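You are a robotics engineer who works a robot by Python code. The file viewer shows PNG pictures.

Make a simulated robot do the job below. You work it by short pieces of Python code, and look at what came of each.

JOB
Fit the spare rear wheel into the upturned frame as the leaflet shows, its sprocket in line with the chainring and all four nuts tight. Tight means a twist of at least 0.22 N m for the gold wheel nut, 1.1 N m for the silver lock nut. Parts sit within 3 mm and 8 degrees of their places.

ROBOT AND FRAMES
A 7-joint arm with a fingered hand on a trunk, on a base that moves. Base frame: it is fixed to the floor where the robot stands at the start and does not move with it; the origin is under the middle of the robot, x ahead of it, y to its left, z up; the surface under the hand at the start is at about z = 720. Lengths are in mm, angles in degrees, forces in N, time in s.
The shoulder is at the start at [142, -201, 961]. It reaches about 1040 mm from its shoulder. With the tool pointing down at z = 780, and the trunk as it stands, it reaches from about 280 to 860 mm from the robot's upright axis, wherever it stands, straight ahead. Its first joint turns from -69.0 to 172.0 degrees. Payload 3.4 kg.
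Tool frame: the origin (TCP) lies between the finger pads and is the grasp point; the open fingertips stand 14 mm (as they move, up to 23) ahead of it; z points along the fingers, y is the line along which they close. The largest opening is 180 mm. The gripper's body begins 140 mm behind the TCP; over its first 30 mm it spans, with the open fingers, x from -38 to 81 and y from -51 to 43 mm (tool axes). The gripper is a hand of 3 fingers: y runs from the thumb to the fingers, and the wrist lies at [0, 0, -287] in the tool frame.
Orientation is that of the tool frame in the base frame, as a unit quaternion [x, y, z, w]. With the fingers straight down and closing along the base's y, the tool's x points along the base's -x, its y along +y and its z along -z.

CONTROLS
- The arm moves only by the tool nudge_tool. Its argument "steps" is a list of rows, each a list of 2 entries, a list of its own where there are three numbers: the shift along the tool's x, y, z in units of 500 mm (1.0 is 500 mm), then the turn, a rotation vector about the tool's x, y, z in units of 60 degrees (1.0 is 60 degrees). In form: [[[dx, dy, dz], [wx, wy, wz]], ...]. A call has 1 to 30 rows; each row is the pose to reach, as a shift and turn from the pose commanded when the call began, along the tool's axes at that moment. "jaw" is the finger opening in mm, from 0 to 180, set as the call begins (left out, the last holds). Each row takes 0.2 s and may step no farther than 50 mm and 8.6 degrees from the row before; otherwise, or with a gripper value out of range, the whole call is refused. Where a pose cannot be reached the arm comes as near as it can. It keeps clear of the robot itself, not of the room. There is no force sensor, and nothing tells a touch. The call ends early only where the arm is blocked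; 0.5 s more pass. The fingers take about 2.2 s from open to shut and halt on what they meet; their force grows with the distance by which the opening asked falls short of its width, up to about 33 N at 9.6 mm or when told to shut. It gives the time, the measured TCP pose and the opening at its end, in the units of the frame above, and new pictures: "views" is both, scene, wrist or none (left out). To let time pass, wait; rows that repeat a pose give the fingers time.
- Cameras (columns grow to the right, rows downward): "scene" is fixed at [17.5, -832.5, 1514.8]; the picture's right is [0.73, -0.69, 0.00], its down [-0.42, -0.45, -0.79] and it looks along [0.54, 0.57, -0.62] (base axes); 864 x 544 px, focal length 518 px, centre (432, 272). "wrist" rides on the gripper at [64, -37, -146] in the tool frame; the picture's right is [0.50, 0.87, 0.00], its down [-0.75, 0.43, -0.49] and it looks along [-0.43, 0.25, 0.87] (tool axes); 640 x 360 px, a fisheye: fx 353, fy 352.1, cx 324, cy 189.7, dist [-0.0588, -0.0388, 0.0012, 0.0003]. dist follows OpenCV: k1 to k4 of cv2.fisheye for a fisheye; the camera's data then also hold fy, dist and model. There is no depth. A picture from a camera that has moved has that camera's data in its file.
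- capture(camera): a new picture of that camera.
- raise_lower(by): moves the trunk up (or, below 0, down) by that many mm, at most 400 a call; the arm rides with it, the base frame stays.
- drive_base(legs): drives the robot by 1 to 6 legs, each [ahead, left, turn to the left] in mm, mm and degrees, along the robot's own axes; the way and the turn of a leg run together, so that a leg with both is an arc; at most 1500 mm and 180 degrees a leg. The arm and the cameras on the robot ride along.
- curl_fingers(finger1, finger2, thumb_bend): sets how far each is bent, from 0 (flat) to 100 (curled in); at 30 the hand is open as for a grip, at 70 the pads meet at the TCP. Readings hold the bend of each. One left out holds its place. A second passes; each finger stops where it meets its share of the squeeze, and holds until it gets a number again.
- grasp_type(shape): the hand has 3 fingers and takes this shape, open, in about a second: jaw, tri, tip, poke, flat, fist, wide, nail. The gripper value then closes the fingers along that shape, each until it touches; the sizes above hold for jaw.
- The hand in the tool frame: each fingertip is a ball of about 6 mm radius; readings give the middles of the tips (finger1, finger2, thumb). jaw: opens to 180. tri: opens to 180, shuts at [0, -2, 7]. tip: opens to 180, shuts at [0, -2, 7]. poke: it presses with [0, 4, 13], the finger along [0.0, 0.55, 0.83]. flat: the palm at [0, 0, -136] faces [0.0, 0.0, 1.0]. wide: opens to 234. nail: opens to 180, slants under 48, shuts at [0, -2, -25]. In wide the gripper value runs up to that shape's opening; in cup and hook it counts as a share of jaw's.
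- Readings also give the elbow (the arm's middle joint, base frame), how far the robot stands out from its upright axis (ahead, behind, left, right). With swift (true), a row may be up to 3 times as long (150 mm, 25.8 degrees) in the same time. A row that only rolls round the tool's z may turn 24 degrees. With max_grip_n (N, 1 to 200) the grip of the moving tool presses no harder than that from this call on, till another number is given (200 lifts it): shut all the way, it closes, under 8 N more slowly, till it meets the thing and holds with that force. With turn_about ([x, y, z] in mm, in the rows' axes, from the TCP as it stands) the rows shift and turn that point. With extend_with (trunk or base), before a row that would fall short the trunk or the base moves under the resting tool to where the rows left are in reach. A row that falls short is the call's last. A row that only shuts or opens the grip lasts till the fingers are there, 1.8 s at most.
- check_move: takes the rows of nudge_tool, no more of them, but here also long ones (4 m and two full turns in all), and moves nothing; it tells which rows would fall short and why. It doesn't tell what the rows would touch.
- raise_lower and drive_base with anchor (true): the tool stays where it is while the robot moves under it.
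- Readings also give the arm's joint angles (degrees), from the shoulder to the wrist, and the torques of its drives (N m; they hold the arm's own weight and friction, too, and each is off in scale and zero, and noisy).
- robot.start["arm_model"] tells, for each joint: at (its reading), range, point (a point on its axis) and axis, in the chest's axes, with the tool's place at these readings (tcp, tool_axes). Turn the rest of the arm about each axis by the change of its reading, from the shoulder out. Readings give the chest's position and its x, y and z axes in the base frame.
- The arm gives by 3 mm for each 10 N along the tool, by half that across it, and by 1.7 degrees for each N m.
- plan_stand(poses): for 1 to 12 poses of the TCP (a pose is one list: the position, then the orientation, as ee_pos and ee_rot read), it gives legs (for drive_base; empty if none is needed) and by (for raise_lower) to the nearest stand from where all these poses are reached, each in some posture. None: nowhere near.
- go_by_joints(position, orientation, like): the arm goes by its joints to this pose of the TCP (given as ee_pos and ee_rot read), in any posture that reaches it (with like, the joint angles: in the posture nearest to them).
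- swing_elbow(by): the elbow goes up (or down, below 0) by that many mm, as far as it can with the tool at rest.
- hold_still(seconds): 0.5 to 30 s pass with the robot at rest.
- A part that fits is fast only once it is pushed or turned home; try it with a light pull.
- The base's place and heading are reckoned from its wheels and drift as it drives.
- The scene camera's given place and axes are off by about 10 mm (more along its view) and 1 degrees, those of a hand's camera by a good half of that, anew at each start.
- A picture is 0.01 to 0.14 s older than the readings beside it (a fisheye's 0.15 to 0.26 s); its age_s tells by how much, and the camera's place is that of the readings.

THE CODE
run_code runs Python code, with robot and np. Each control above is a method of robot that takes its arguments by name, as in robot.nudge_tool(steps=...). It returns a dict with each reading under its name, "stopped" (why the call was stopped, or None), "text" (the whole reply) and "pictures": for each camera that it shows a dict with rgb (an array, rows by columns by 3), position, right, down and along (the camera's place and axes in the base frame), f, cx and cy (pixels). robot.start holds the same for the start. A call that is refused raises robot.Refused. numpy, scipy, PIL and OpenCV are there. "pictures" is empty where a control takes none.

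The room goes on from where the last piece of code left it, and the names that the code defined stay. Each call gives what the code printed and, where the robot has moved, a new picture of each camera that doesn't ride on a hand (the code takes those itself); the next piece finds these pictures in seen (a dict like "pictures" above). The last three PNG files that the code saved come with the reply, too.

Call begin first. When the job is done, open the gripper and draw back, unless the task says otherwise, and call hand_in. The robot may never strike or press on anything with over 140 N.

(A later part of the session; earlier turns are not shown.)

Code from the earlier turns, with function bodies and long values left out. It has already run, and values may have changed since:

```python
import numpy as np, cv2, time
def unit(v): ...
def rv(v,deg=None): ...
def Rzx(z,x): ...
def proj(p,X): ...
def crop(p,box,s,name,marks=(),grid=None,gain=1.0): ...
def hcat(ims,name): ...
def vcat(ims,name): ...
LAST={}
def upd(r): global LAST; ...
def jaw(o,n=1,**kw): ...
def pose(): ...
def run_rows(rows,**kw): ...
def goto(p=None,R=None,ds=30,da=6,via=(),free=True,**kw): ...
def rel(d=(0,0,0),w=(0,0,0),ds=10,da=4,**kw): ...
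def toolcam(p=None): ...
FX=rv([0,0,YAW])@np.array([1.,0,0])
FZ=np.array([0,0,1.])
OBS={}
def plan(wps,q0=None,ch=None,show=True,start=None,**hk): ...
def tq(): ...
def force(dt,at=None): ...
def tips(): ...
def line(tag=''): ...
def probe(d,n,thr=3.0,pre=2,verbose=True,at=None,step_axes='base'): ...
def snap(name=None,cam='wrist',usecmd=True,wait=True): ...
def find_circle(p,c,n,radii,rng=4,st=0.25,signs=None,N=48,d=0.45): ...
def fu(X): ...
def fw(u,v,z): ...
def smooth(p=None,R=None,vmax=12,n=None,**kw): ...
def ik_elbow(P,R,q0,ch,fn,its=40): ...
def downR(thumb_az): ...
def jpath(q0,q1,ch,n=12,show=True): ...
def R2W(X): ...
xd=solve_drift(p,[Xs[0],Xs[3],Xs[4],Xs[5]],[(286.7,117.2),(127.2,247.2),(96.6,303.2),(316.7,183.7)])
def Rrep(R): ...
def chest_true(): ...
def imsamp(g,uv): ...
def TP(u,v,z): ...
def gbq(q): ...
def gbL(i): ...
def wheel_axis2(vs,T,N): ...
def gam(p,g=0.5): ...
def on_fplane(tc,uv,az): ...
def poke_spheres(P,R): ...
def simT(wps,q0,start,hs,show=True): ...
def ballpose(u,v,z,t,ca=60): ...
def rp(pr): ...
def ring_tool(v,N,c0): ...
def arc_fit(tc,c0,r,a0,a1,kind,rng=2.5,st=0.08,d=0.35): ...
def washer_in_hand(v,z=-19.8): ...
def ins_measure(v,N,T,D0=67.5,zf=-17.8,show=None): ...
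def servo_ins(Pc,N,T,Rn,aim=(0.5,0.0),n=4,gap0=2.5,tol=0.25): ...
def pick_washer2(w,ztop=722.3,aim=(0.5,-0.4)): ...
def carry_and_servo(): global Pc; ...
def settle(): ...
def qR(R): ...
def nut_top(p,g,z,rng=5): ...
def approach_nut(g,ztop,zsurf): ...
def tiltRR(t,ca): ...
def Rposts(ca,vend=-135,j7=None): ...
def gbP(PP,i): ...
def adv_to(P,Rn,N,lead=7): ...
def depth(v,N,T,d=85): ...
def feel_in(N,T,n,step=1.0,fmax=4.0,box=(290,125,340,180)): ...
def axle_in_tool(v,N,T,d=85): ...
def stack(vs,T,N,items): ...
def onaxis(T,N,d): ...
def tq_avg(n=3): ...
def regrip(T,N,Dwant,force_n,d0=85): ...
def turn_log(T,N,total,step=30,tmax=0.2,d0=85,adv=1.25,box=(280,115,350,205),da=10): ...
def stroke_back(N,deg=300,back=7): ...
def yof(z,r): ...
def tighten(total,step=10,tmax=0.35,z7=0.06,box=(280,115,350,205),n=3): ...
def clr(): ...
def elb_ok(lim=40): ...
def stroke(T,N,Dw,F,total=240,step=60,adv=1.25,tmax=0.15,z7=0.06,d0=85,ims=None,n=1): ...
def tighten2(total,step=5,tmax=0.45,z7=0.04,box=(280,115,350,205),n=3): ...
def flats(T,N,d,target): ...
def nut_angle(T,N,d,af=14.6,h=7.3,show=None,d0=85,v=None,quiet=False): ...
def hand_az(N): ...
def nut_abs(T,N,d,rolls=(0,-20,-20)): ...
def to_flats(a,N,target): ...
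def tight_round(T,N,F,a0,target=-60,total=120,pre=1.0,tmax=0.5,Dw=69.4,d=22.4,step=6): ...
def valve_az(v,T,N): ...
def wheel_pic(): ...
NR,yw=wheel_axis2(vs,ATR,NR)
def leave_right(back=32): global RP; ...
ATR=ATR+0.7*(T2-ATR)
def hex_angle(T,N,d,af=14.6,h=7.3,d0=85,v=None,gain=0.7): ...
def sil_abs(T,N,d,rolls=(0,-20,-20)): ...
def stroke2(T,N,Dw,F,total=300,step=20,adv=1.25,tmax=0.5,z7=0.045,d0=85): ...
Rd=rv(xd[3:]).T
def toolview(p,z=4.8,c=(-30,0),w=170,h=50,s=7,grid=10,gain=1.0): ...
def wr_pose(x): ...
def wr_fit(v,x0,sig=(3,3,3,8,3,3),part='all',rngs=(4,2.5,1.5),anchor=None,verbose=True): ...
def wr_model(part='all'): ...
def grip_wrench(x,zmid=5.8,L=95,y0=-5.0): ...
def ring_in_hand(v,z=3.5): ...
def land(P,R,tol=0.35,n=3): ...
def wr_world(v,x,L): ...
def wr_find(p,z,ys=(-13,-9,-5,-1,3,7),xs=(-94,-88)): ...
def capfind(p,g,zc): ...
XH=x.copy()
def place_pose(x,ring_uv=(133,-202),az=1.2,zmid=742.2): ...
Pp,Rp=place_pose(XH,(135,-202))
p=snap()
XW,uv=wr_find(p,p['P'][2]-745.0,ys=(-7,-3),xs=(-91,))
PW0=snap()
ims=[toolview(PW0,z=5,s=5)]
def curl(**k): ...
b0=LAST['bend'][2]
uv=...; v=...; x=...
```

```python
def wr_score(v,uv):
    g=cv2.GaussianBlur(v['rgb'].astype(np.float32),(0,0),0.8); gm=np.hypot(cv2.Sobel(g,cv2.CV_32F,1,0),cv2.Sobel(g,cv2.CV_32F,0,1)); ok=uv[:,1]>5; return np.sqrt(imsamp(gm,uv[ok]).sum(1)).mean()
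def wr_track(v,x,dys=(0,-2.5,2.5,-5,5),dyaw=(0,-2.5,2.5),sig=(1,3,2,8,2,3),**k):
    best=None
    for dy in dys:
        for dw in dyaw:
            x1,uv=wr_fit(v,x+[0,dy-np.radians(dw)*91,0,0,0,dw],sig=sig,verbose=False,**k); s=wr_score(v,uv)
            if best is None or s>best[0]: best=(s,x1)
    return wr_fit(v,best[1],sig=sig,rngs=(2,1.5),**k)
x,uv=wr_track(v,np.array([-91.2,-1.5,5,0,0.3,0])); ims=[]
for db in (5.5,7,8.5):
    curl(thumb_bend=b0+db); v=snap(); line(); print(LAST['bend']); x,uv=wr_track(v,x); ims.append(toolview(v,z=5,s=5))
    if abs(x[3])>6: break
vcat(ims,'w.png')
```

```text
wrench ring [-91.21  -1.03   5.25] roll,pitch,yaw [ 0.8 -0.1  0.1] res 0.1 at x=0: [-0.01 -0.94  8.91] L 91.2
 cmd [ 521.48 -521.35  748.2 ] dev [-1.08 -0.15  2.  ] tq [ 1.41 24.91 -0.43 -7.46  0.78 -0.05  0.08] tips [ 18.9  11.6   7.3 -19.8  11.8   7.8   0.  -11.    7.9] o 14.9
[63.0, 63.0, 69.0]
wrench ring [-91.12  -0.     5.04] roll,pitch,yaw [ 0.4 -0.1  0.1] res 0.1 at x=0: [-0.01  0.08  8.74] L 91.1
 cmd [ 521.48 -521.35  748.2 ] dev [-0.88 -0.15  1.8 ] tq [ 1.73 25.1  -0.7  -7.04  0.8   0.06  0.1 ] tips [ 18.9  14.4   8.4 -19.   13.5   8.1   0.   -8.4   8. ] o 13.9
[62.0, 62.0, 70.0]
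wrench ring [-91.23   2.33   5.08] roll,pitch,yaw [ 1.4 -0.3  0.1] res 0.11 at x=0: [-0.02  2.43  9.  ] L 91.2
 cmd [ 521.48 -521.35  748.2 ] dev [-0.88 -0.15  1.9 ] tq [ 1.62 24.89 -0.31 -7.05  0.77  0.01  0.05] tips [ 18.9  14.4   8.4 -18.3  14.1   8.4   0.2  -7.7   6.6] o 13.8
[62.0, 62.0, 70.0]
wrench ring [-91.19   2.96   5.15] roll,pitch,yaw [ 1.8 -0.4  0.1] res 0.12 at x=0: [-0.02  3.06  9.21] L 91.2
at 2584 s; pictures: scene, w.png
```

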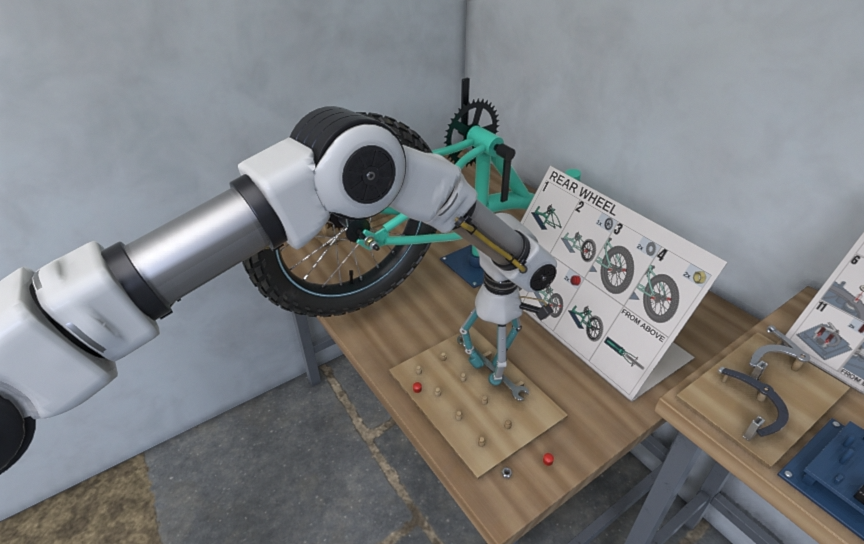

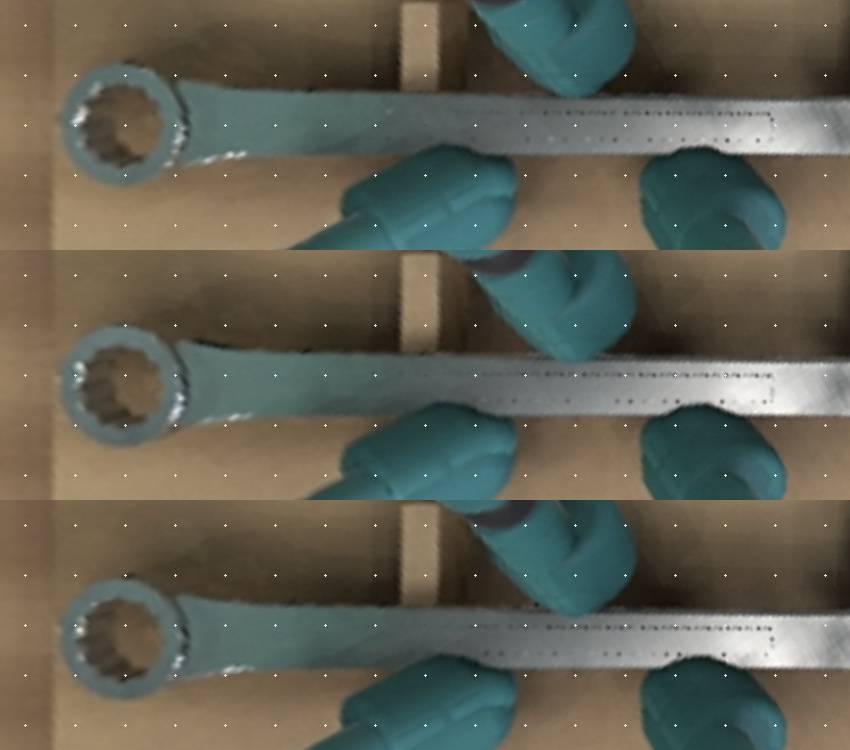

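```python
rel([0,0,6],ds=2); rel(Rd@FX*7,ds=3); v=snap(); line(); x,uv=wr_track(v,x); ims=[toolview(v,z=5,s=5)]
for F,b in ((9,73),(12,75)):
    run_rows([pose()],max_grip_n=F); curl(thumb_bend=b); v=snap(); line(); print(LAST['bend']); x,uv=wr_track(v,x); ims.append(toolview(v,z=5,s=5))
    if abs(x[3])>5: break
vcat(ims,'w.png')
```

```text
cmd [ 528.3  -522.91  754.2 ] dev [-0.1  -0.79  1.  ] tq [ 1.66 26.73 -0.53 -7.52  0.82 -0.13  0.08] tips [ 18.9  14.4   8.4 -18.3  14.1   8.4   0.2  -7.7   6.6] o 13.9
wrench ring [-91.15   3.04   5.3 ] roll,pitch,yaw [ 1.4 -0.6  0.2] res 0.1 at x=0: [-0.03  3.24  9.7 ] L 91.2
 cmd [ 528.3  -522.91  754.2 ] dev [ 0.   -0.69  1.1 ] tq [ 1.58 25.67 -0.79 -8.36  0.89 -0.07  0.04] tips [ 18.6  16.2   7.6 -18.6  15.7   8.4   0.   -4.9   6.8] o 13.6
[62.0, 62.0, 70.0]
wrench ring [-91.19   4.77   5.44] roll,pitch,yaw [ 2.8 -0.3  0.1] res 0.1 at x=0: [-0.02  4.82  9.38] L 91.2
 cmd [ 528.3  -522.91  754.2 ] dev [ 0.   -0.69  1.1 ] tq [ 1.68 26.1  -0.41 -7.66  0.97  0.01  0.  ] tips [ 19.3  17.1   8.2 -18.9  16.6   8.6  -0.2  -3.5   6.8] o 13.5
[62.0, 62.0, 70.0]
wrench ring [-91.32   5.94   5.42] roll,pitch,yaw [ 3.9 -0.3  0.1] res 0.1 at x=0: [-0.02  5.84  9.39] L 91.3
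at 2591 s; pictures: scene, w.png
```

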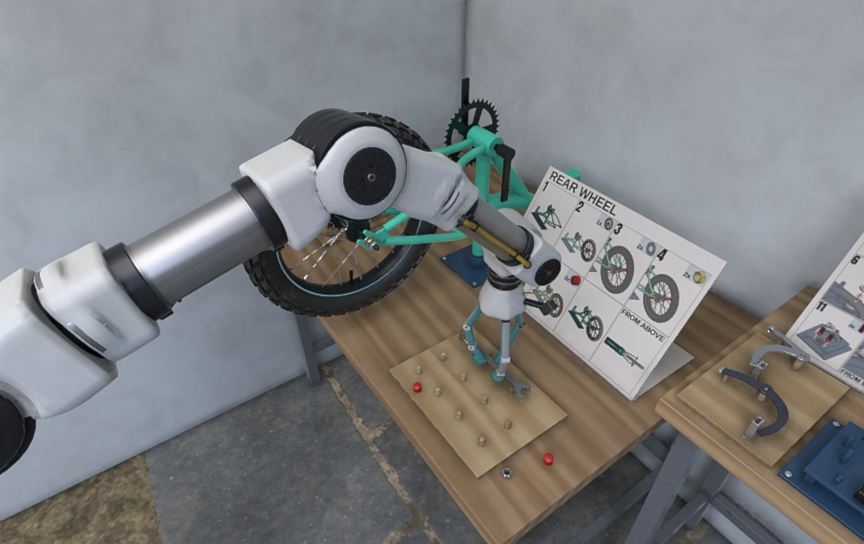

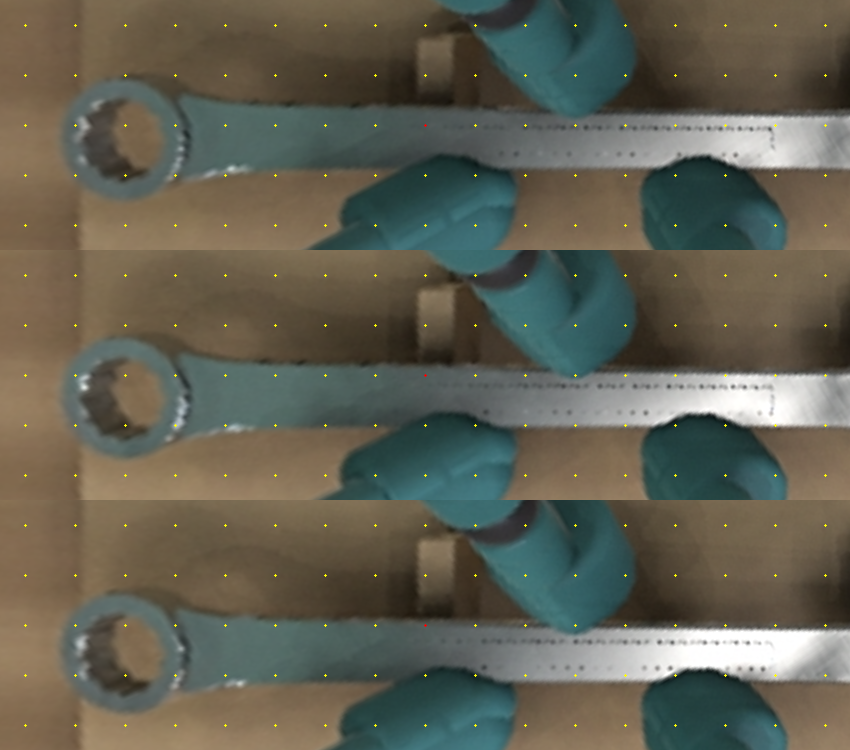

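```python
XH=x.copy()
def ax_frame(N,az):
    z=-N; a=unit(np.cross(FZ,z)); b=np.cross(z,a); return Rzx(z,a*np.cos(np.radians(az))+b*np.sin(np.radians(az)))
def wr_hand(T,N,az,d,xh=None,off=(0,0)):
    """hand pose with the ring on the axle, handle at az, the ring's outer face d inside the axle tip"""
    xh=XH if xh is None else xh; c,Rw_=wr_pose(xh); W=ax_frame(N,az); R=W@Rw_.T; return T-N*d+W@[off[0],off[1],0]-R@c,R
cht=chest_true(); q0=np.array([5,130,-95,105,25,25,-40.]); WP=[]
Pe,Re=wr_hand(ATR,NR,-106.7,-38); Ret=rv(xd[3:])@Re; print(np.round(fu(R2W(Pe))))
for (u,v_,z),t,ev in (((25,-290,830),90,-350),((22,-255,850),62,-370),((25,-205,872),32,-390),(fu(R2W(Pe))+[0,0,969.6],0,-400)):
    Rt=rv(-FX*t)@Ret; q0,e=ik_elbow(fw(u,v_,z-969.6),Rt,q0,cht,lambda x:fu(x)[1]-ev); WP.append((q0.copy(),TP(u,v_,z),Rrep(Rt)))
q=np.array(LAST['joint angles'])
for i in range(4):
    d=jpath(q,WP[i][0],cht,n=6,show=False); print(i,np.round(WP[i][0]),min((round(v[0]),v[1],k) for k,v in d.items())); q=WP[i][0]
wps=[wr_hand(ATR,NR,a,9) for a in np.arange(-106.7,140,15)]; Rd_=rv(xd[3:])
plan([(R2W(a),Rd_@b) for a,b in wps],q0=WP[3][0],ch=cht,start=(R2W(WP[3][1]),Rd_@WP[3][2]))
F_=np.array([fu(x_) for x_ in OBS['frame'].data]) if hasattr(OBS['frame'],'data') else None
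m=(np.hypot(F_[:,0],F_[:,2])>60)&(np.hypot(F_[:,0],F_[:,2])<125)&(F_[:,1]<0); print(np.round(np.c_[np.degrees(np.arctan2(F_[m,2],-F_[m,0]))%360,np.hypot(F_[m,0],F_[m,2]),F_[m,1]]).astype(int).tolist()[:40])
```

```text
[  33. -149.  -85.]
0 [  3. 126. -89.  90.  -2.  40. -15.] (58, 'table', 'fing')
1 [   7.  127. -101.  100.   48.   46.  -64.] (120, 'wheel', 'fing')
2 [  14.  117. -110.   96.   69.   71.  -85.] (102, 'table', 'fing')
3 [  42.  100. -132.   82.   80.   95.  -92.] (62, 'table', 'fing')
ikerr 0.3 q [  26.  122. -103.  100.   81.   79.  154.] {'palm': (107, 'table'), 'cam': (59, 'table'), 'fing': (43, 'frame'), 'upper': (321, 'wheel'), 'elbow': (277, 'wheel'), 'fore': (105, 'table'), 'wrist': (96, 'table')}
[[156, 61, -78], [156, 61, -75], [151, 64, -75], [203, 61, -72], [156, 61, -72], [151, 64, -72], [203, 61, -69], [154, 62, -69], [154, 62, -66], [199, 62, -78], [194, 61, -78], [155, 65, -78], [199, 62, -75], [194, 61, -75], [160, 63, -75], [155, 65, -75], [204, 65, -72], [199, 62, -72], [194, 61, -72], [165, 61, -72], [160, 63, -72], [155, 65, -72], [150, 68, -72], [202, 63, -69], [197, 61, -69], [165, 61, -69], [160, 63, -69], [155, 65, -69], [199, 62, -66], [194, 61, -66], [160, 63, -66], [155, 65, -66], [196, 64, -81], [196, 64, -78], [156, 68, -78], [203, 67, -75], [198, 65, -75], [193, 64, -75], [161, 66, -75], [156, 68, -75]]
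at 2591 s; pictures: none, as the robot has not moved
```

```python
smooth(pose()[0]+[0,0,75],n=10)
for i in range(4):
    gbP(WP,i)
    if i in (0,): v=snap(); wr_track(v,XH,dys=(0,),dyaw=(0,))
v=snap(); line(); x,uv=wr_track(v,XH,dys=(0,),dyaw=(0,)); crop(gam(v,0.8),(0,0,640,360),2,'w.png',marks=list(uv)+[proj(v,ATR),proj(v,ATR-NR*9.8)])
```

```text
t 2594.4 pos [ 418.8 -493.9  829. ] z [-0.07 -0.01 -1.  ] y [-1.   -0.06  0.07] dev [-1.41  1.41 -0.49] [-0.12 -0.11 -0.17] open 13.5 q [4.6, 127.2, -89.7, 90.8, -2.8, 39.5, -14.2] elbow [188.7, -505.2, 1391.3]
wrench ring [-91.24   5.86   5.34] roll,pitch,yaw [ 3.8 -0.3  0.1] res 0.25 at x=0: [-0.02  5.82  9.36] L 91.2
t 2596.7 pos [ 424.4 -460.9  850.2] z [ 0.04  0.45 -0.89] y [-1.   -0.06 -0.07] dev [-0.69 -0.38  0.71] [ 0.    0.17 -0.11] open 13.6 q [9.4, 127.8, -102.2, 100.6, 45.9, 45.3, -63.6] elbow [180.1, -527.4, 1395.0]
t 2598.2 pos [ 439.6 -413.   871.7] z [ 0.12  0.82 -0.55] y [-0.98  0.01 -0.21] dev [ 0.42 -0.55  0.21] [-0.2   0.03 -0.04] open 13.6 q [15.3, 118.4, -111.0, 97.4, 68.6, 70.2, -85.5] elbow [205.6, -551.4, 1336.5]
t 2600.0 pos [ 458.7 -359.3  884.1] z [ 0.16  0.99 -0.03] y [-0.95  0.15 -0.28] dev [-0.38  0.13  0.13] [-0.03  0.2   0.01] open 13.7 q [37.4, 100.5, -129.0, 83.2, 81.1, 96.6, -92.6] elbow [233.9, -558.5, 1214.6]
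 cmd [ 459.08 -359.43  883.97] dev [-0.48  0.13  0.23] tq [-2.13 20.53  0.68 -4.78  0.62  0.9   0.07] tips [ 20.4  17.4   7.8 -19.6  17.4   8.1  -0.2  -3.5   6.8] o 13.7
wrench ring [-91.82   6.99   5.75] roll,pitch,yaw [ 7.   2.1 -0.8] res 0.3 at x=0: [0.12 5.25 5.8 ] L 91.9
at 2600 s; pictures: scene, w.png
```

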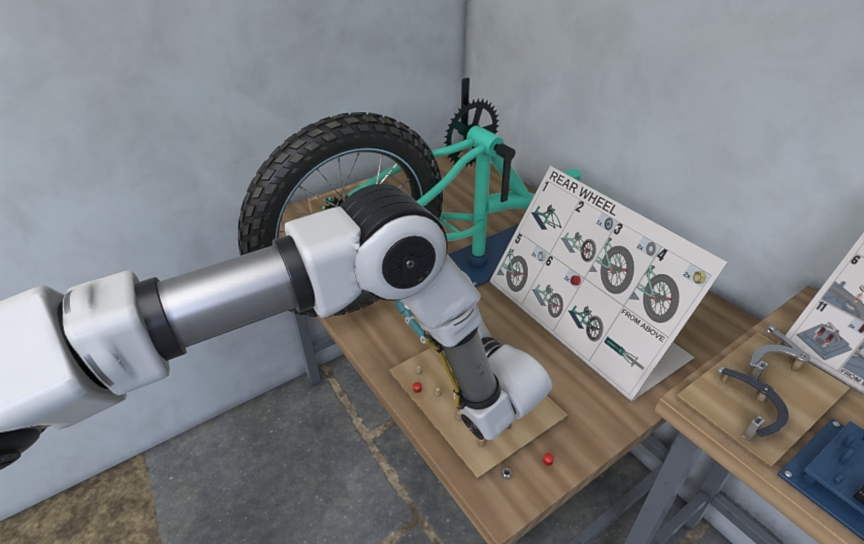

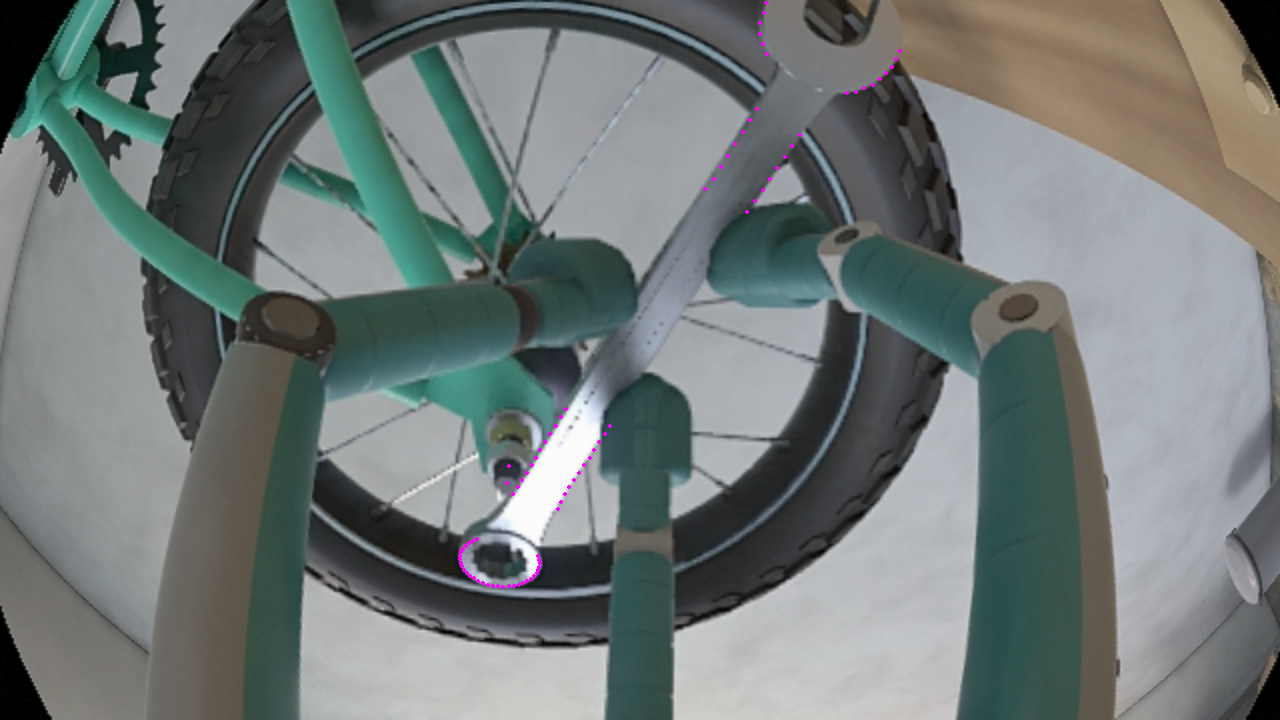

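```python
def avg_snap(n=2):
    ps=[snap() for _ in range(n)]; v=dict(ps[0]); v['rgb']=np.mean([q['rgb'].astype(float) for q in ps],0).astype(np.uint8); return v
def ring_xy(v,xh=None):
    xh=XH if xh is None else xh
    return wr_fit(v,xh,sig=(2,2,.01,.01,.01,.01),part='ring',rngs=(2.5,1.5,1.2),verbose=False)
def tip_tool(v,T,N,d0=85,rng=3):
    D=depth(v,N,T,d0); c0=v['R'].T@(T-v['P']); n=v['R'].T@-N; cr=ring_tool(v,N,T-N*d0)[0]; c0=c0+n*((cr-c0)@n-d0)
    c,s_=find_circle(toolcam(v),c0,n,[4.1],rng=rng); return c,s_,c0
v0=avg_snap(); xr,uv0=ring_xy(v0); print(np.round(xr,2),tip_tool(v0,ATR,NR),v0['R'].T@(ATR-v0['P']))
P,R=wr_hand(ATR,NR,-106.7,-10); adv_to(P,R,NR,lead=14); v=avg_snap(); xr,uv=ring_xy(v); c,s_,c0=tip_tool(v,ATR,NR); print(np.round(xr,2),c,s_,c0,v['R'].T@(ATR-v['P']))
hcat([crop(gam(v0,0.8),(220,195,285,305),7,None,marks=list(uv0)),crop(gam(v,0.8),(220,195,285,305),7,None,marks=list(uv)+[proj(toolcam(v),c)])],'w.png')
```

```text
[-91.03   6.59   5.42   3.92  -0.3    0.09] (array([-93.39,   4.03,  43.51]), np.float64(7.8495983275525685), array([-91.58,   3.32,  43.48])) [-91.58   3.36  42.89]
[-91.28   6.48   5.42   3.92  -0.3    0.09] [-92.7    6.93  15.78] 9.487327085836911 [-91.86   5.82  15.71] [-91.85   5.88  14.92]
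at 2603 s; pictures: scene, w.png
```

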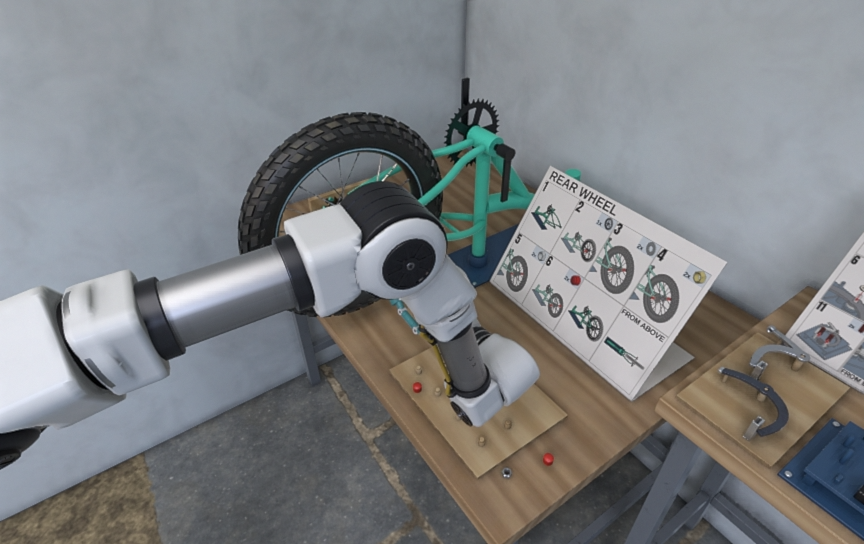

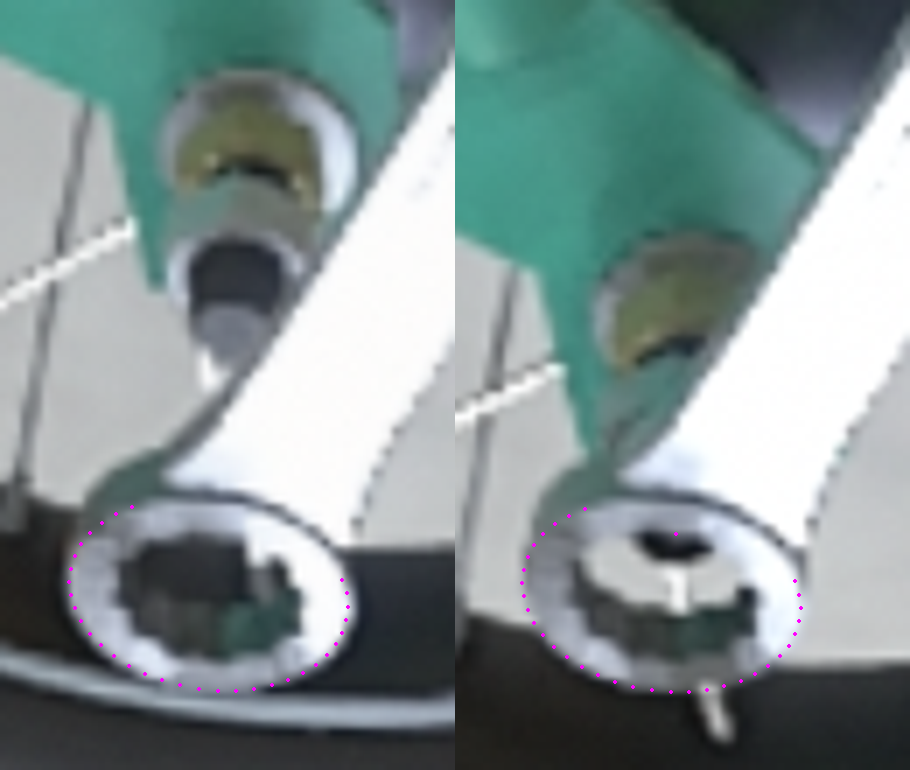

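```python
XH[:2]=[-91.2,6.4]
def wr_meas(v,T,N,show=True,d0=85):
    xr,uv=ring_xy(v); c,s_,c0=tip_tool(v,T,N,d0); cR,Rw_=wr_pose(xr); e=Rw_.T@(c-cR)
    if show: print('ring',np.round(xr[:2],2),'tip in wrench frame',np.round(e,2),'score',round(s_,1),'by pose',np.round(Rw_.T@(v['R'].T@(T-v['P'])-cR),2))
    return e,xr,crop(gam(v,0.8),(222,235,282,305),6,None,marks=list(uv[::2])+[proj(toolcam(v),c)])
ims=[]
for d in (-5,-2,0):
    P,R=wr_hand(ATR,NR,-106.7,d); goto(P,R,ds=2,free=False); v=avg_snap(); e,xr,im=wr_meas(v,ATR,NR); ims.append(im)
hcat(ims,'w.png'); line()
```

```text
ring [-91.35   6.51] tip in wrench frame [-0.04  0.28  5.01] score 8.2 by pose [ 0.56 -0.03  4.75]
ring [-91.29   6.45] tip in wrench frame [-2.43  0.71  2.18] score 9.0 by pose [-0.69  0.13  2.17]
ring [-91.4    6.45] tip in wrench frame [-2.74  0.38 -0.71] score 8.5 by pose [-0.8   0.1  -0.77]
 cmd [ 467.96 -322.44  884.2 ] dev [ 0.84  0.44 -0.7 ] tq [-1.27 20.1   1.19 -4.68  0.54  0.95  0.02] tips [ 20.4  17.4   7.8 -19.6  17.4   8.1  -0.2  -3.5   6.8] o 13.7
at 2606 s; pictures: scene, w.png
```

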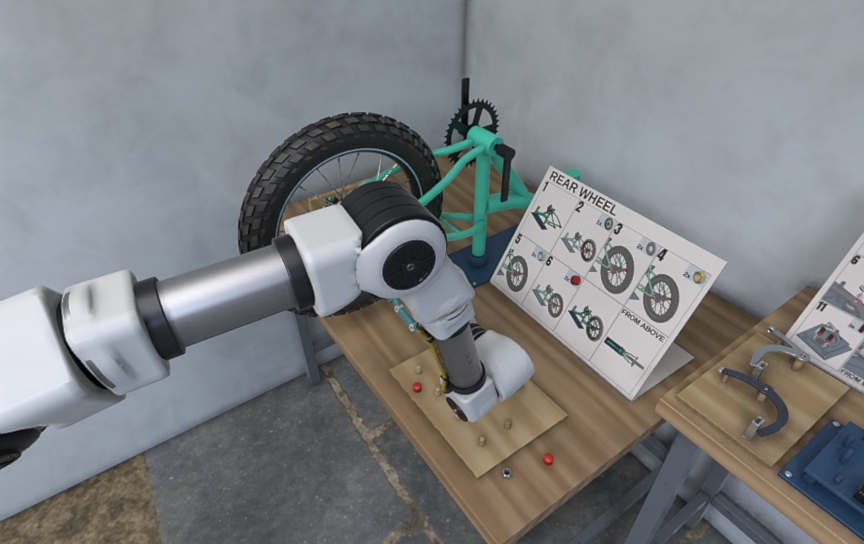

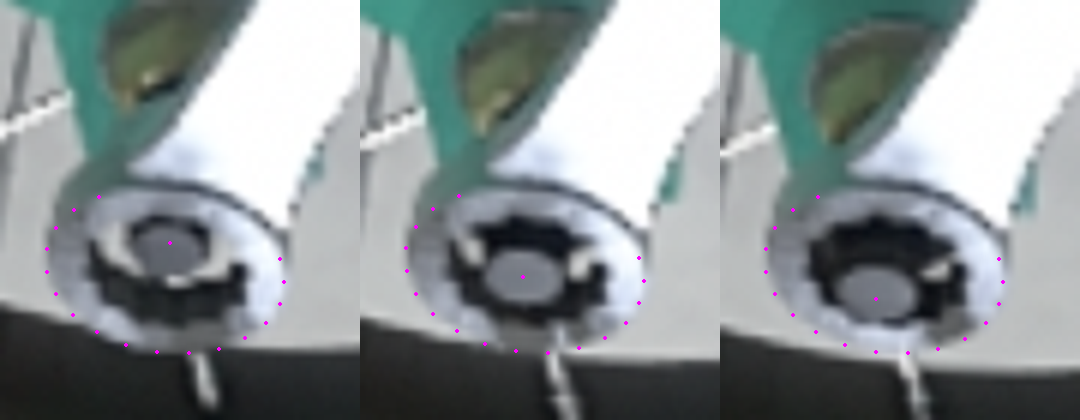

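```python
def ring_sweep(T,N,az,d,offs):
    out=[]
    for ox in offs:
        P,R=wr_hand(T,N,az,d,off=(ox,0)); goto(P,R,ds=2,free=False); v=avg_snap(); xr,uv=ring_xy(v); cR,Rw_=wr_pose(xr); n=v['R'].T@-N
        c0=v['R'].T@(T-v['P']); g=out[-1][4] if out else np.array([-1.8,0.4,0]); c,s_=find_circle(toolcam(v),c0+g,n,[4.1],rng=2); e=Rw_.T@(c-cR); f=force(tq()-TQ0)@(R[:,0])
        out.append((ox,e,xr,f,c-c0,v)); print(ox,'tip-ring',np.round(e,2),'ring',np.round(xr[:2],2),'pose x',round((Rw_.T@(c0-cR))[0],2),'F',round(f,1),round(s_,1))
    return out
goto(*wr_hand(ATR,NR,-106.7,-1.5),ds=2,free=False); TQ0=tq_avg(2); o1=ring_sweep(ATR,NR,-106.7,-1.5,(0,0.7,1.4,2.1)); o2=ring_sweep(ATR,NR,-106.7,-1.5,(0,-1.5,-3,-3.7,-4.4,-5.1))
hcat([crop(gam(o[5],0.8),(228,255,275,300),6,None) for o in (o1[0],o1[-1],o2[2],o2[-2],o2[-1])],'w.png')
```

```text
0 tip-ring [-1.89  0.74  0.88] ring [-91.35   6.43] pose x -0.34 F 0.0 9.1
0.7 tip-ring [-1.97  0.77  0.88] ring [-91.27   6.38] pose x -0.62 F 0.2 9.0
1.4 tip-ring [-2.2  0.   1. ] ring [-91.46   7.44] pose x -1.12 F -0.4 9.3
2.1 tip-ring [-2.81 -0.41  1.12] ring [-91.67   7.51] pose x -1.48 F -1.3 8.9
0 tip-ring [-1.89  0.41  0.91] ring [-91.35   7.24] pose x 0.18 F 0.5 9.3
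-1.5 tip-ring [-0.13  0.21  0.61] ring [-91.32   7.19] pose x 1.58 F 0.3 8.8
-3 tip-ring [ 0.59 -0.3   1.29] ring [-91.2    7.19] pose x 2.89 F 0.1 8.3
-3.7 tip-ring [ 0.66 -0.36  1.28] ring [-91.18   7.21] pose x 3.14 F 0.2 8.3
-4.4 tip-ring [ 3.53 -1.16  1.12] ring [-91.17   7.19] pose x 4.02 F 0.4 8.4
-5.1 tip-ring [3.73 0.06 1.7 ] ring [-91.21   7.15] pose x 4.99 F 0.2 9.1
at 2618 s; pictures: scene, w.png
```

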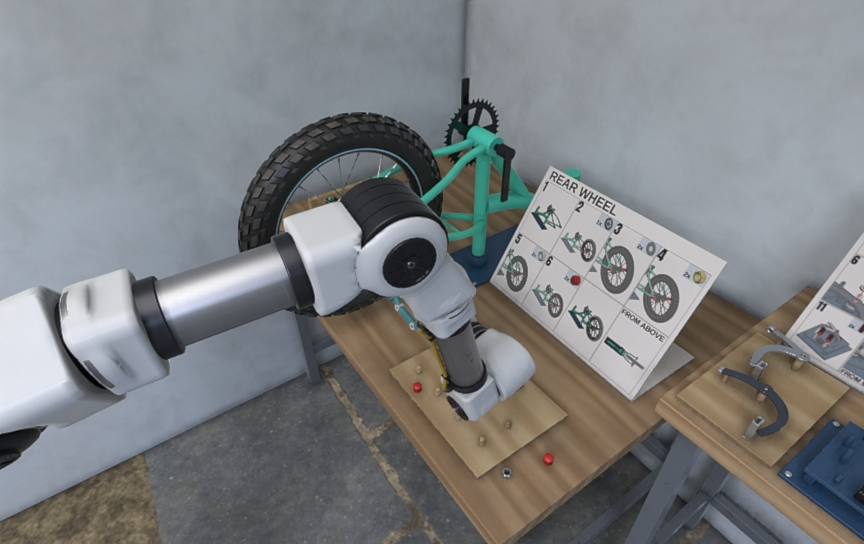

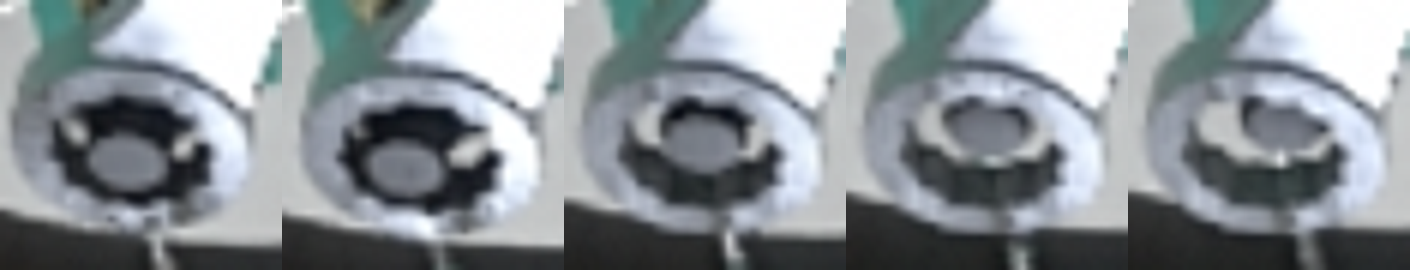

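```python
o3=ring_sweep(ATR,NR,-106.7,-1.5,(-5.8,-6.5,-7.2,-7.9)); hcat([crop(gam(o[5],0.8),(228,255,275,300),6,None) for o in o3],'w.png'); goto(*wr_hand(ATR,NR,-106.7,-1.5,off=(-3,0)),ds=2,free=False); line()
```

```text
-5.8 tip-ring [2.72 1.89 2.  ] ring [-91.2    7.14] pose x 5.55 F 0.1 8.7
-6.5 tip-ring [3.24 1.7  1.37] ring [-90.98   7.32] pose x 5.69 F 0.6 8.2
-7.2 tip-ring [3.42 1.77 1.32] ring [-91.11   7.26] pose x 6.06 F 0.7 8.1
-7.9 tip-ring [3.38 1.77 1.21] ring [-90.97   7.63] pose x 7.21 F 2.1 8.2
 cmd [ 466.79 -323.71  887.08] dev [-0.59  0.01 -0.08] tq [-1.18 20.11  1.71 -4.29  0.46  0.89  0.01] tips [ 20.4  17.4   7.8 -18.9  17.5   8.2  -0.2  -3.5   6.8] o 13.9
at 2624 s; pictures: scene, w.png
```

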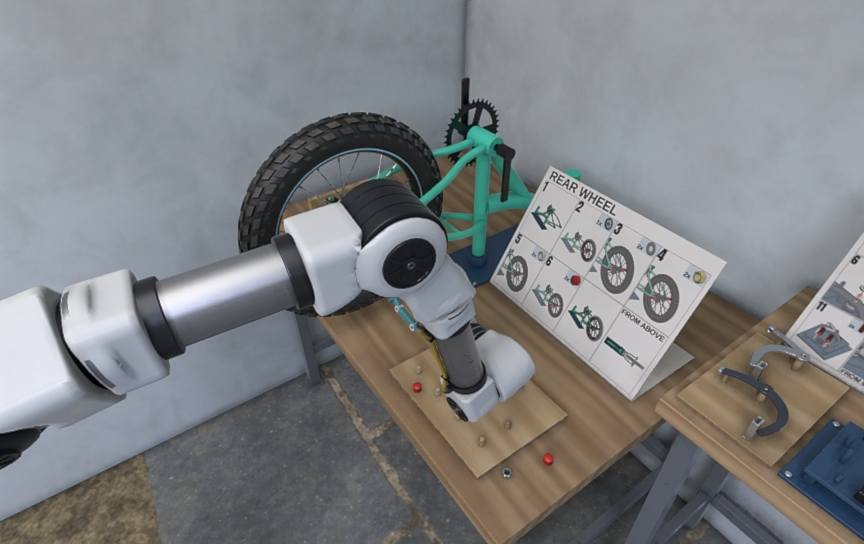

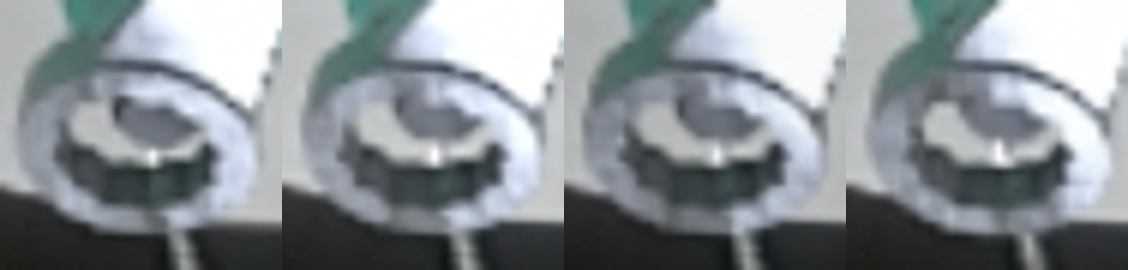

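```python
XH[:2]=[-91.2,7.2]; XH[5]=-0.4
def wr_meas2(v,T,N,g=(-1.8,0.4,0),d0=85):
    xr,uv=ring_xy(v); cR,Rw_=wr_pose(xr); n=v['R'].T@-N; c0=v['R'].T@(T-v['P']); c,s_=find_circle(toolcam(v),c0+np.array(g),n,[4.1],rng=2.2)
    return Rw_.T@(c-cR),Rw_.T@(c0-cR),xr,s_,crop(gam(v,0.8),(226,250,278,305),5,None,marks=[proj(toolcam(v),c)])
OFF=np.array([-2.7,0.0]); AZ=-106.7; ims=[]
for d in (0,1):
    goto(*wr_hand(ATR,NR,AZ,d,off=OFF),ds=2,free=False); v=avg_snap(); e,ep,xr,s_,im=wr_meas2(v,ATR,NR); ims.append(im); print(d,'img',np.round(e,2),'pose',np.round(ep,2),'ring',np.round(xr[:2],2),round(s_,1))
hcat(ims,'w.png')
```

```text
0 img [ 1.41 -0.47 -0.27] pose [ 2.7  -0.66 -0.25] ring [-91.21   7.35] 8.3
1 img [ 1.83 -0.75 -0.76] pose [ 2.65 -0.68 -0.75] ring [-91.24   7.41] 8.4
at 2626 s; pictures: scene, w.png
```

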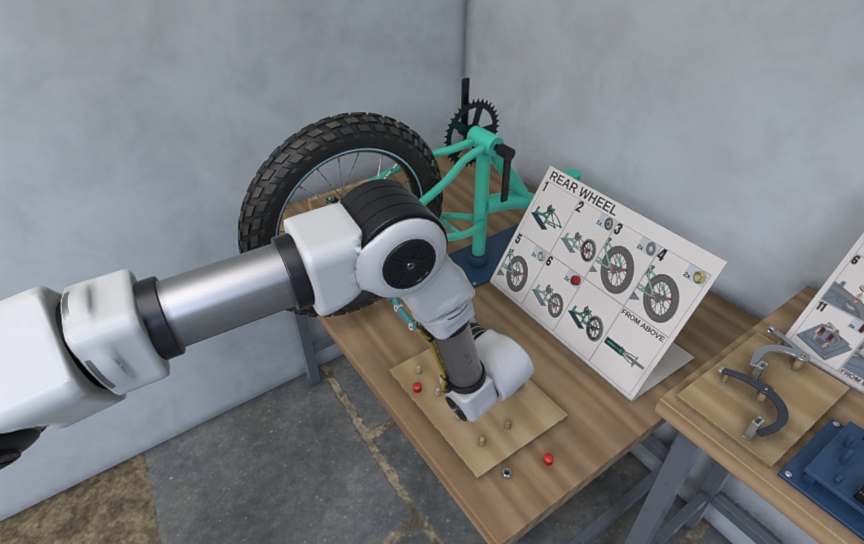

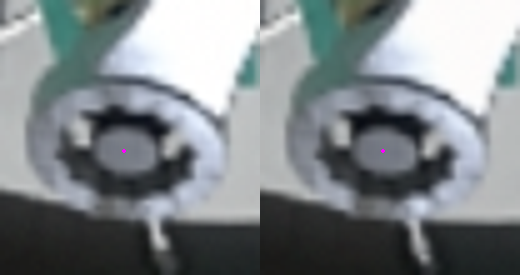

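```python
OFF=np.array([-2.45,-0.35])
def wr_feed(T,N,az,ds_,off,lim=0.9,d0=85):
    ims=[]; ref=None; t0=tq()
    for d in ds_:
        goto(*wr_hand(T,N,az,d,off=off),ds=2,free=False); v=avg_snap(); xr,uv=ring_xy(v,XH if ref is None else last); last=xr; ref=xr if ref is None else ref
        D=depth(v,N,T,d0); print(round(d,1),'D',round(D,2),'ring moved',np.round(xr[:2]-ref[:2],2),'F',np.round(force(tq()-t0)@pose()[1],1)); ims.append(crop(gam(v,0.8),(226,245,278,308),4,None))
        if np.abs(xr[:2]-ref[:2]).max()>lim: break
    hcat(ims[-7:],'w.png'); return d
d=wr_feed(ATR,NR,AZ,np.arange(1,9.1,1.0),OFF)
```

```text
1.0 D 90.12 ring moved [0. 0.] F [ 0.2 -0.6  1.6]
2.0 D 88.22 ring moved [-0.05  0.01] F [ 0.4 -0.6  1.5]
3.0 D 87.9 ring moved [-0.3   0.09] F [ 0.3 -0.6  1.6]
4.0 D 86.8 ring moved [-1.3   0.59] F [ 0.1 -0.5  1.4]
at 2630 s; pictures: scene, w.png
```

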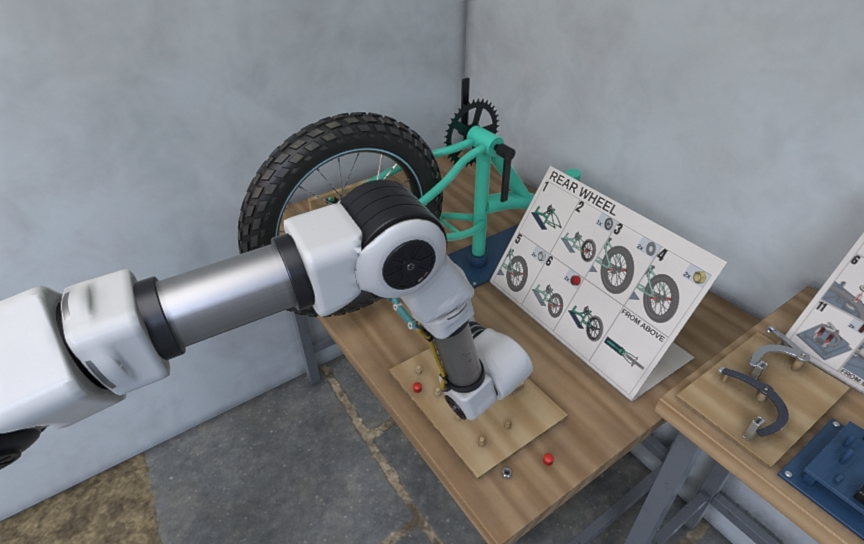

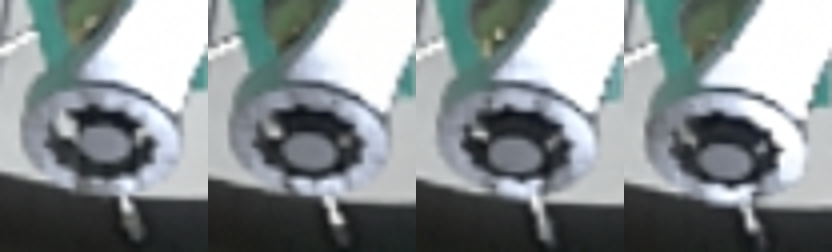

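```python
REF=XH.copy(); REF[:2]=[-91.24,7.41]
def wr_state(T,N,guess=None,d0=85):
    v=avg_snap(); best=None
    for dx in (0,-1.5,-3):
        g=REF.copy(); g[0]+=dx; g[1]-=dx*0.3; xr,uv=ring_xy(v,g); s=wr_score(v,uv)
        if best is None or s>best[0]: best=(s,xr)
    return best[1][:2]-REF[:2],depth(v,N,T,d0),v
def arc_to(T,N,az0,az1,d0_,d1,off0,off1=None,st=2.0,**kw):
    off1=off0 if off1 is None else off1; n=max(2,int(np.ceil(abs(az1-az0)/st))); rows=[wr_hand(T,N,az0+(az1-az0)*t,d0_+(d1-d0_)*t,off=np.array(off0)+(np.array(off1)-off0)*t) for t in np.arange(1,n+1)/n]
    for i in range(0,n,30): r=run_rows(rows[i:i+30],**kw)
    return r
ims=[]; cur=AZ
for da in (4,-4,-9,9,14,-14,0):
    arc_to(ATR,NR,cur,AZ+da,4,4,OFF); cur=AZ+da; m,D,v=wr_state(ATR,NR); print(da,'ring moved',np.round(m,2),'D',round(D,2)); ims.append(crop(gam(v,0.8),(226,245,278,308),4,None))
    if m[0]>-0.45: break
hcat(ims[-7:],'w.png')
```

```text
4 ring moved [ 0.92 -1.57] D 85.86
at 2631 s; pictures: scene, w.png
```

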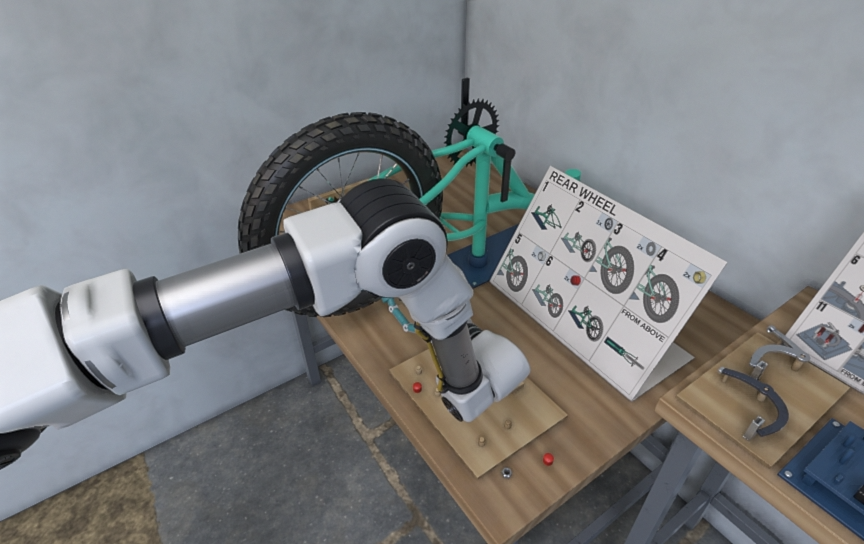

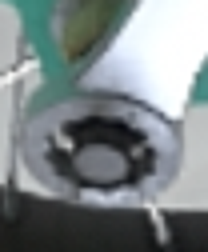

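```python
AZ=cur; ims=[]; TQ0=tq_avg(2)
for d in (5,6,7,8,9):
    goto(*wr_hand(ATR,NR,AZ,d,off=OFF),ds=2,free=False); m,D,v=wr_state(ATR,NR); print(d,'ring moved',np.round(m,2),'D',round(D,2),'F',np.round(force(tq()-TQ0)@pose()[1],1),tips()[:,1]); ims.append(crop(gam(v,0.8),(226,245,278,308),5,None))
    if m[0]<-1.2: break
hcat(ims[-7:],'w.png')
```

```text
5 ring moved [ 1.09 -1.52] D 85.96 F [-0.2 -0.   0.1] [17.4 17.5 -3.5]
6 ring moved [-0.02 -0.94] D 84.94 F [-0.2  0.  -0.3] [17.4 17.5 -3.5]
7 ring moved [-1.93 -0.62] D 83.47 F [-0.   0.2 -0.9] [17.4 17.5 -3.5]
at 2634 s; pictures: scene, w.png
```

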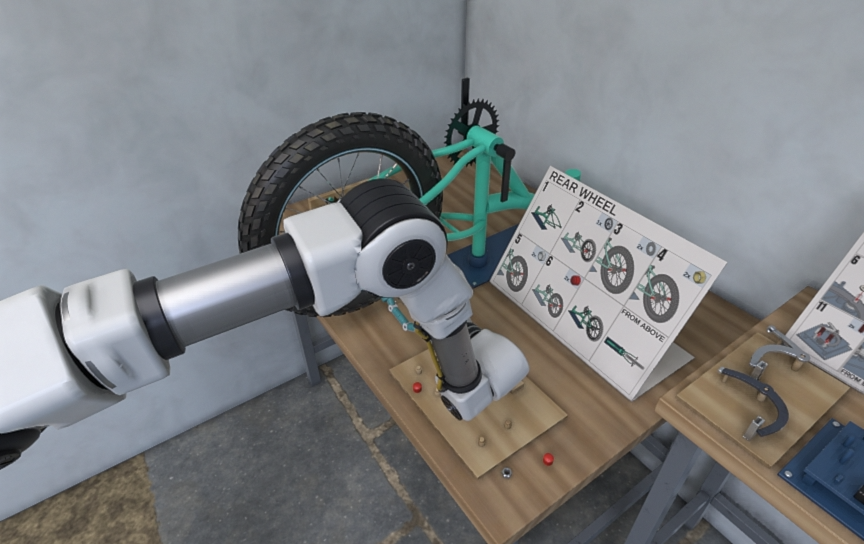

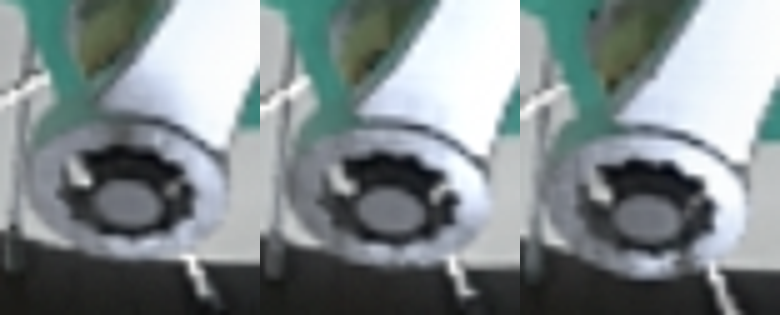

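```python
line(); v=avg_snap(); x,uv=wr_track(v,XH+[0,0,-3,0,-2,0],dys=(0,-1.5),dyaw=(0,),sig=(2,3,3,3,3,3)); cR,Rw_=wr_pose(x)
c0=v['R'].T@(ATR-v['P']); c,s_=find_circle(toolcam(v),c0+[-1.8,.4,0],v['R'].T@-NR,[4.1],rng=2.5); print('tip by pose',np.round(c0,2),'by image',np.round(c,2),'ring centre of wheel',np.round(ring_tool(v,NR,ATR-NR*85)[0],2))
x0_,uv0=wr_track(o2[2][5],XH,dys=(0,),dyaw=(0,),sig=(2,3,3,3,3,3))
hcat([crop(gam(o2[2][5],0.8),(200,0,460,310),3,None,marks=list(uv0)),crop(gam(v,0.8),(200,0,460,310),3,None,marks=list(uv))],'w.png')
```

```text
cmd [ 463.48 -314.24  884.53] dev [-0.28  0.44  0.87] tq [-0.69 19.19  1.59 -4.85  0.5   0.97  0.04] tips [ 20.4  17.4   7.8 -18.9  17.5   8.2  -0.2  -3.5   6.8] o 14.0
wrench ring [-91.8    8.67   0.83] roll,pitch,yaw [10.6  0.9 -2. ] res 0.32 at x=0: [0.03 4.76 2.82] L 91.9
tip by pose [-88.34   8.43  -1.49] by image [-89.89   8.47  -1.52] ring centre of wheel [-89.68   2.12  83.47]
wrench ring [-91.62   7.51   5.39] roll,pitch,yaw [ 6.   2.2 -1.2] res 0.29 at x=0: [0.13 5.26 5.34] L 91.7
at 2634 s; pictures: w.png
```

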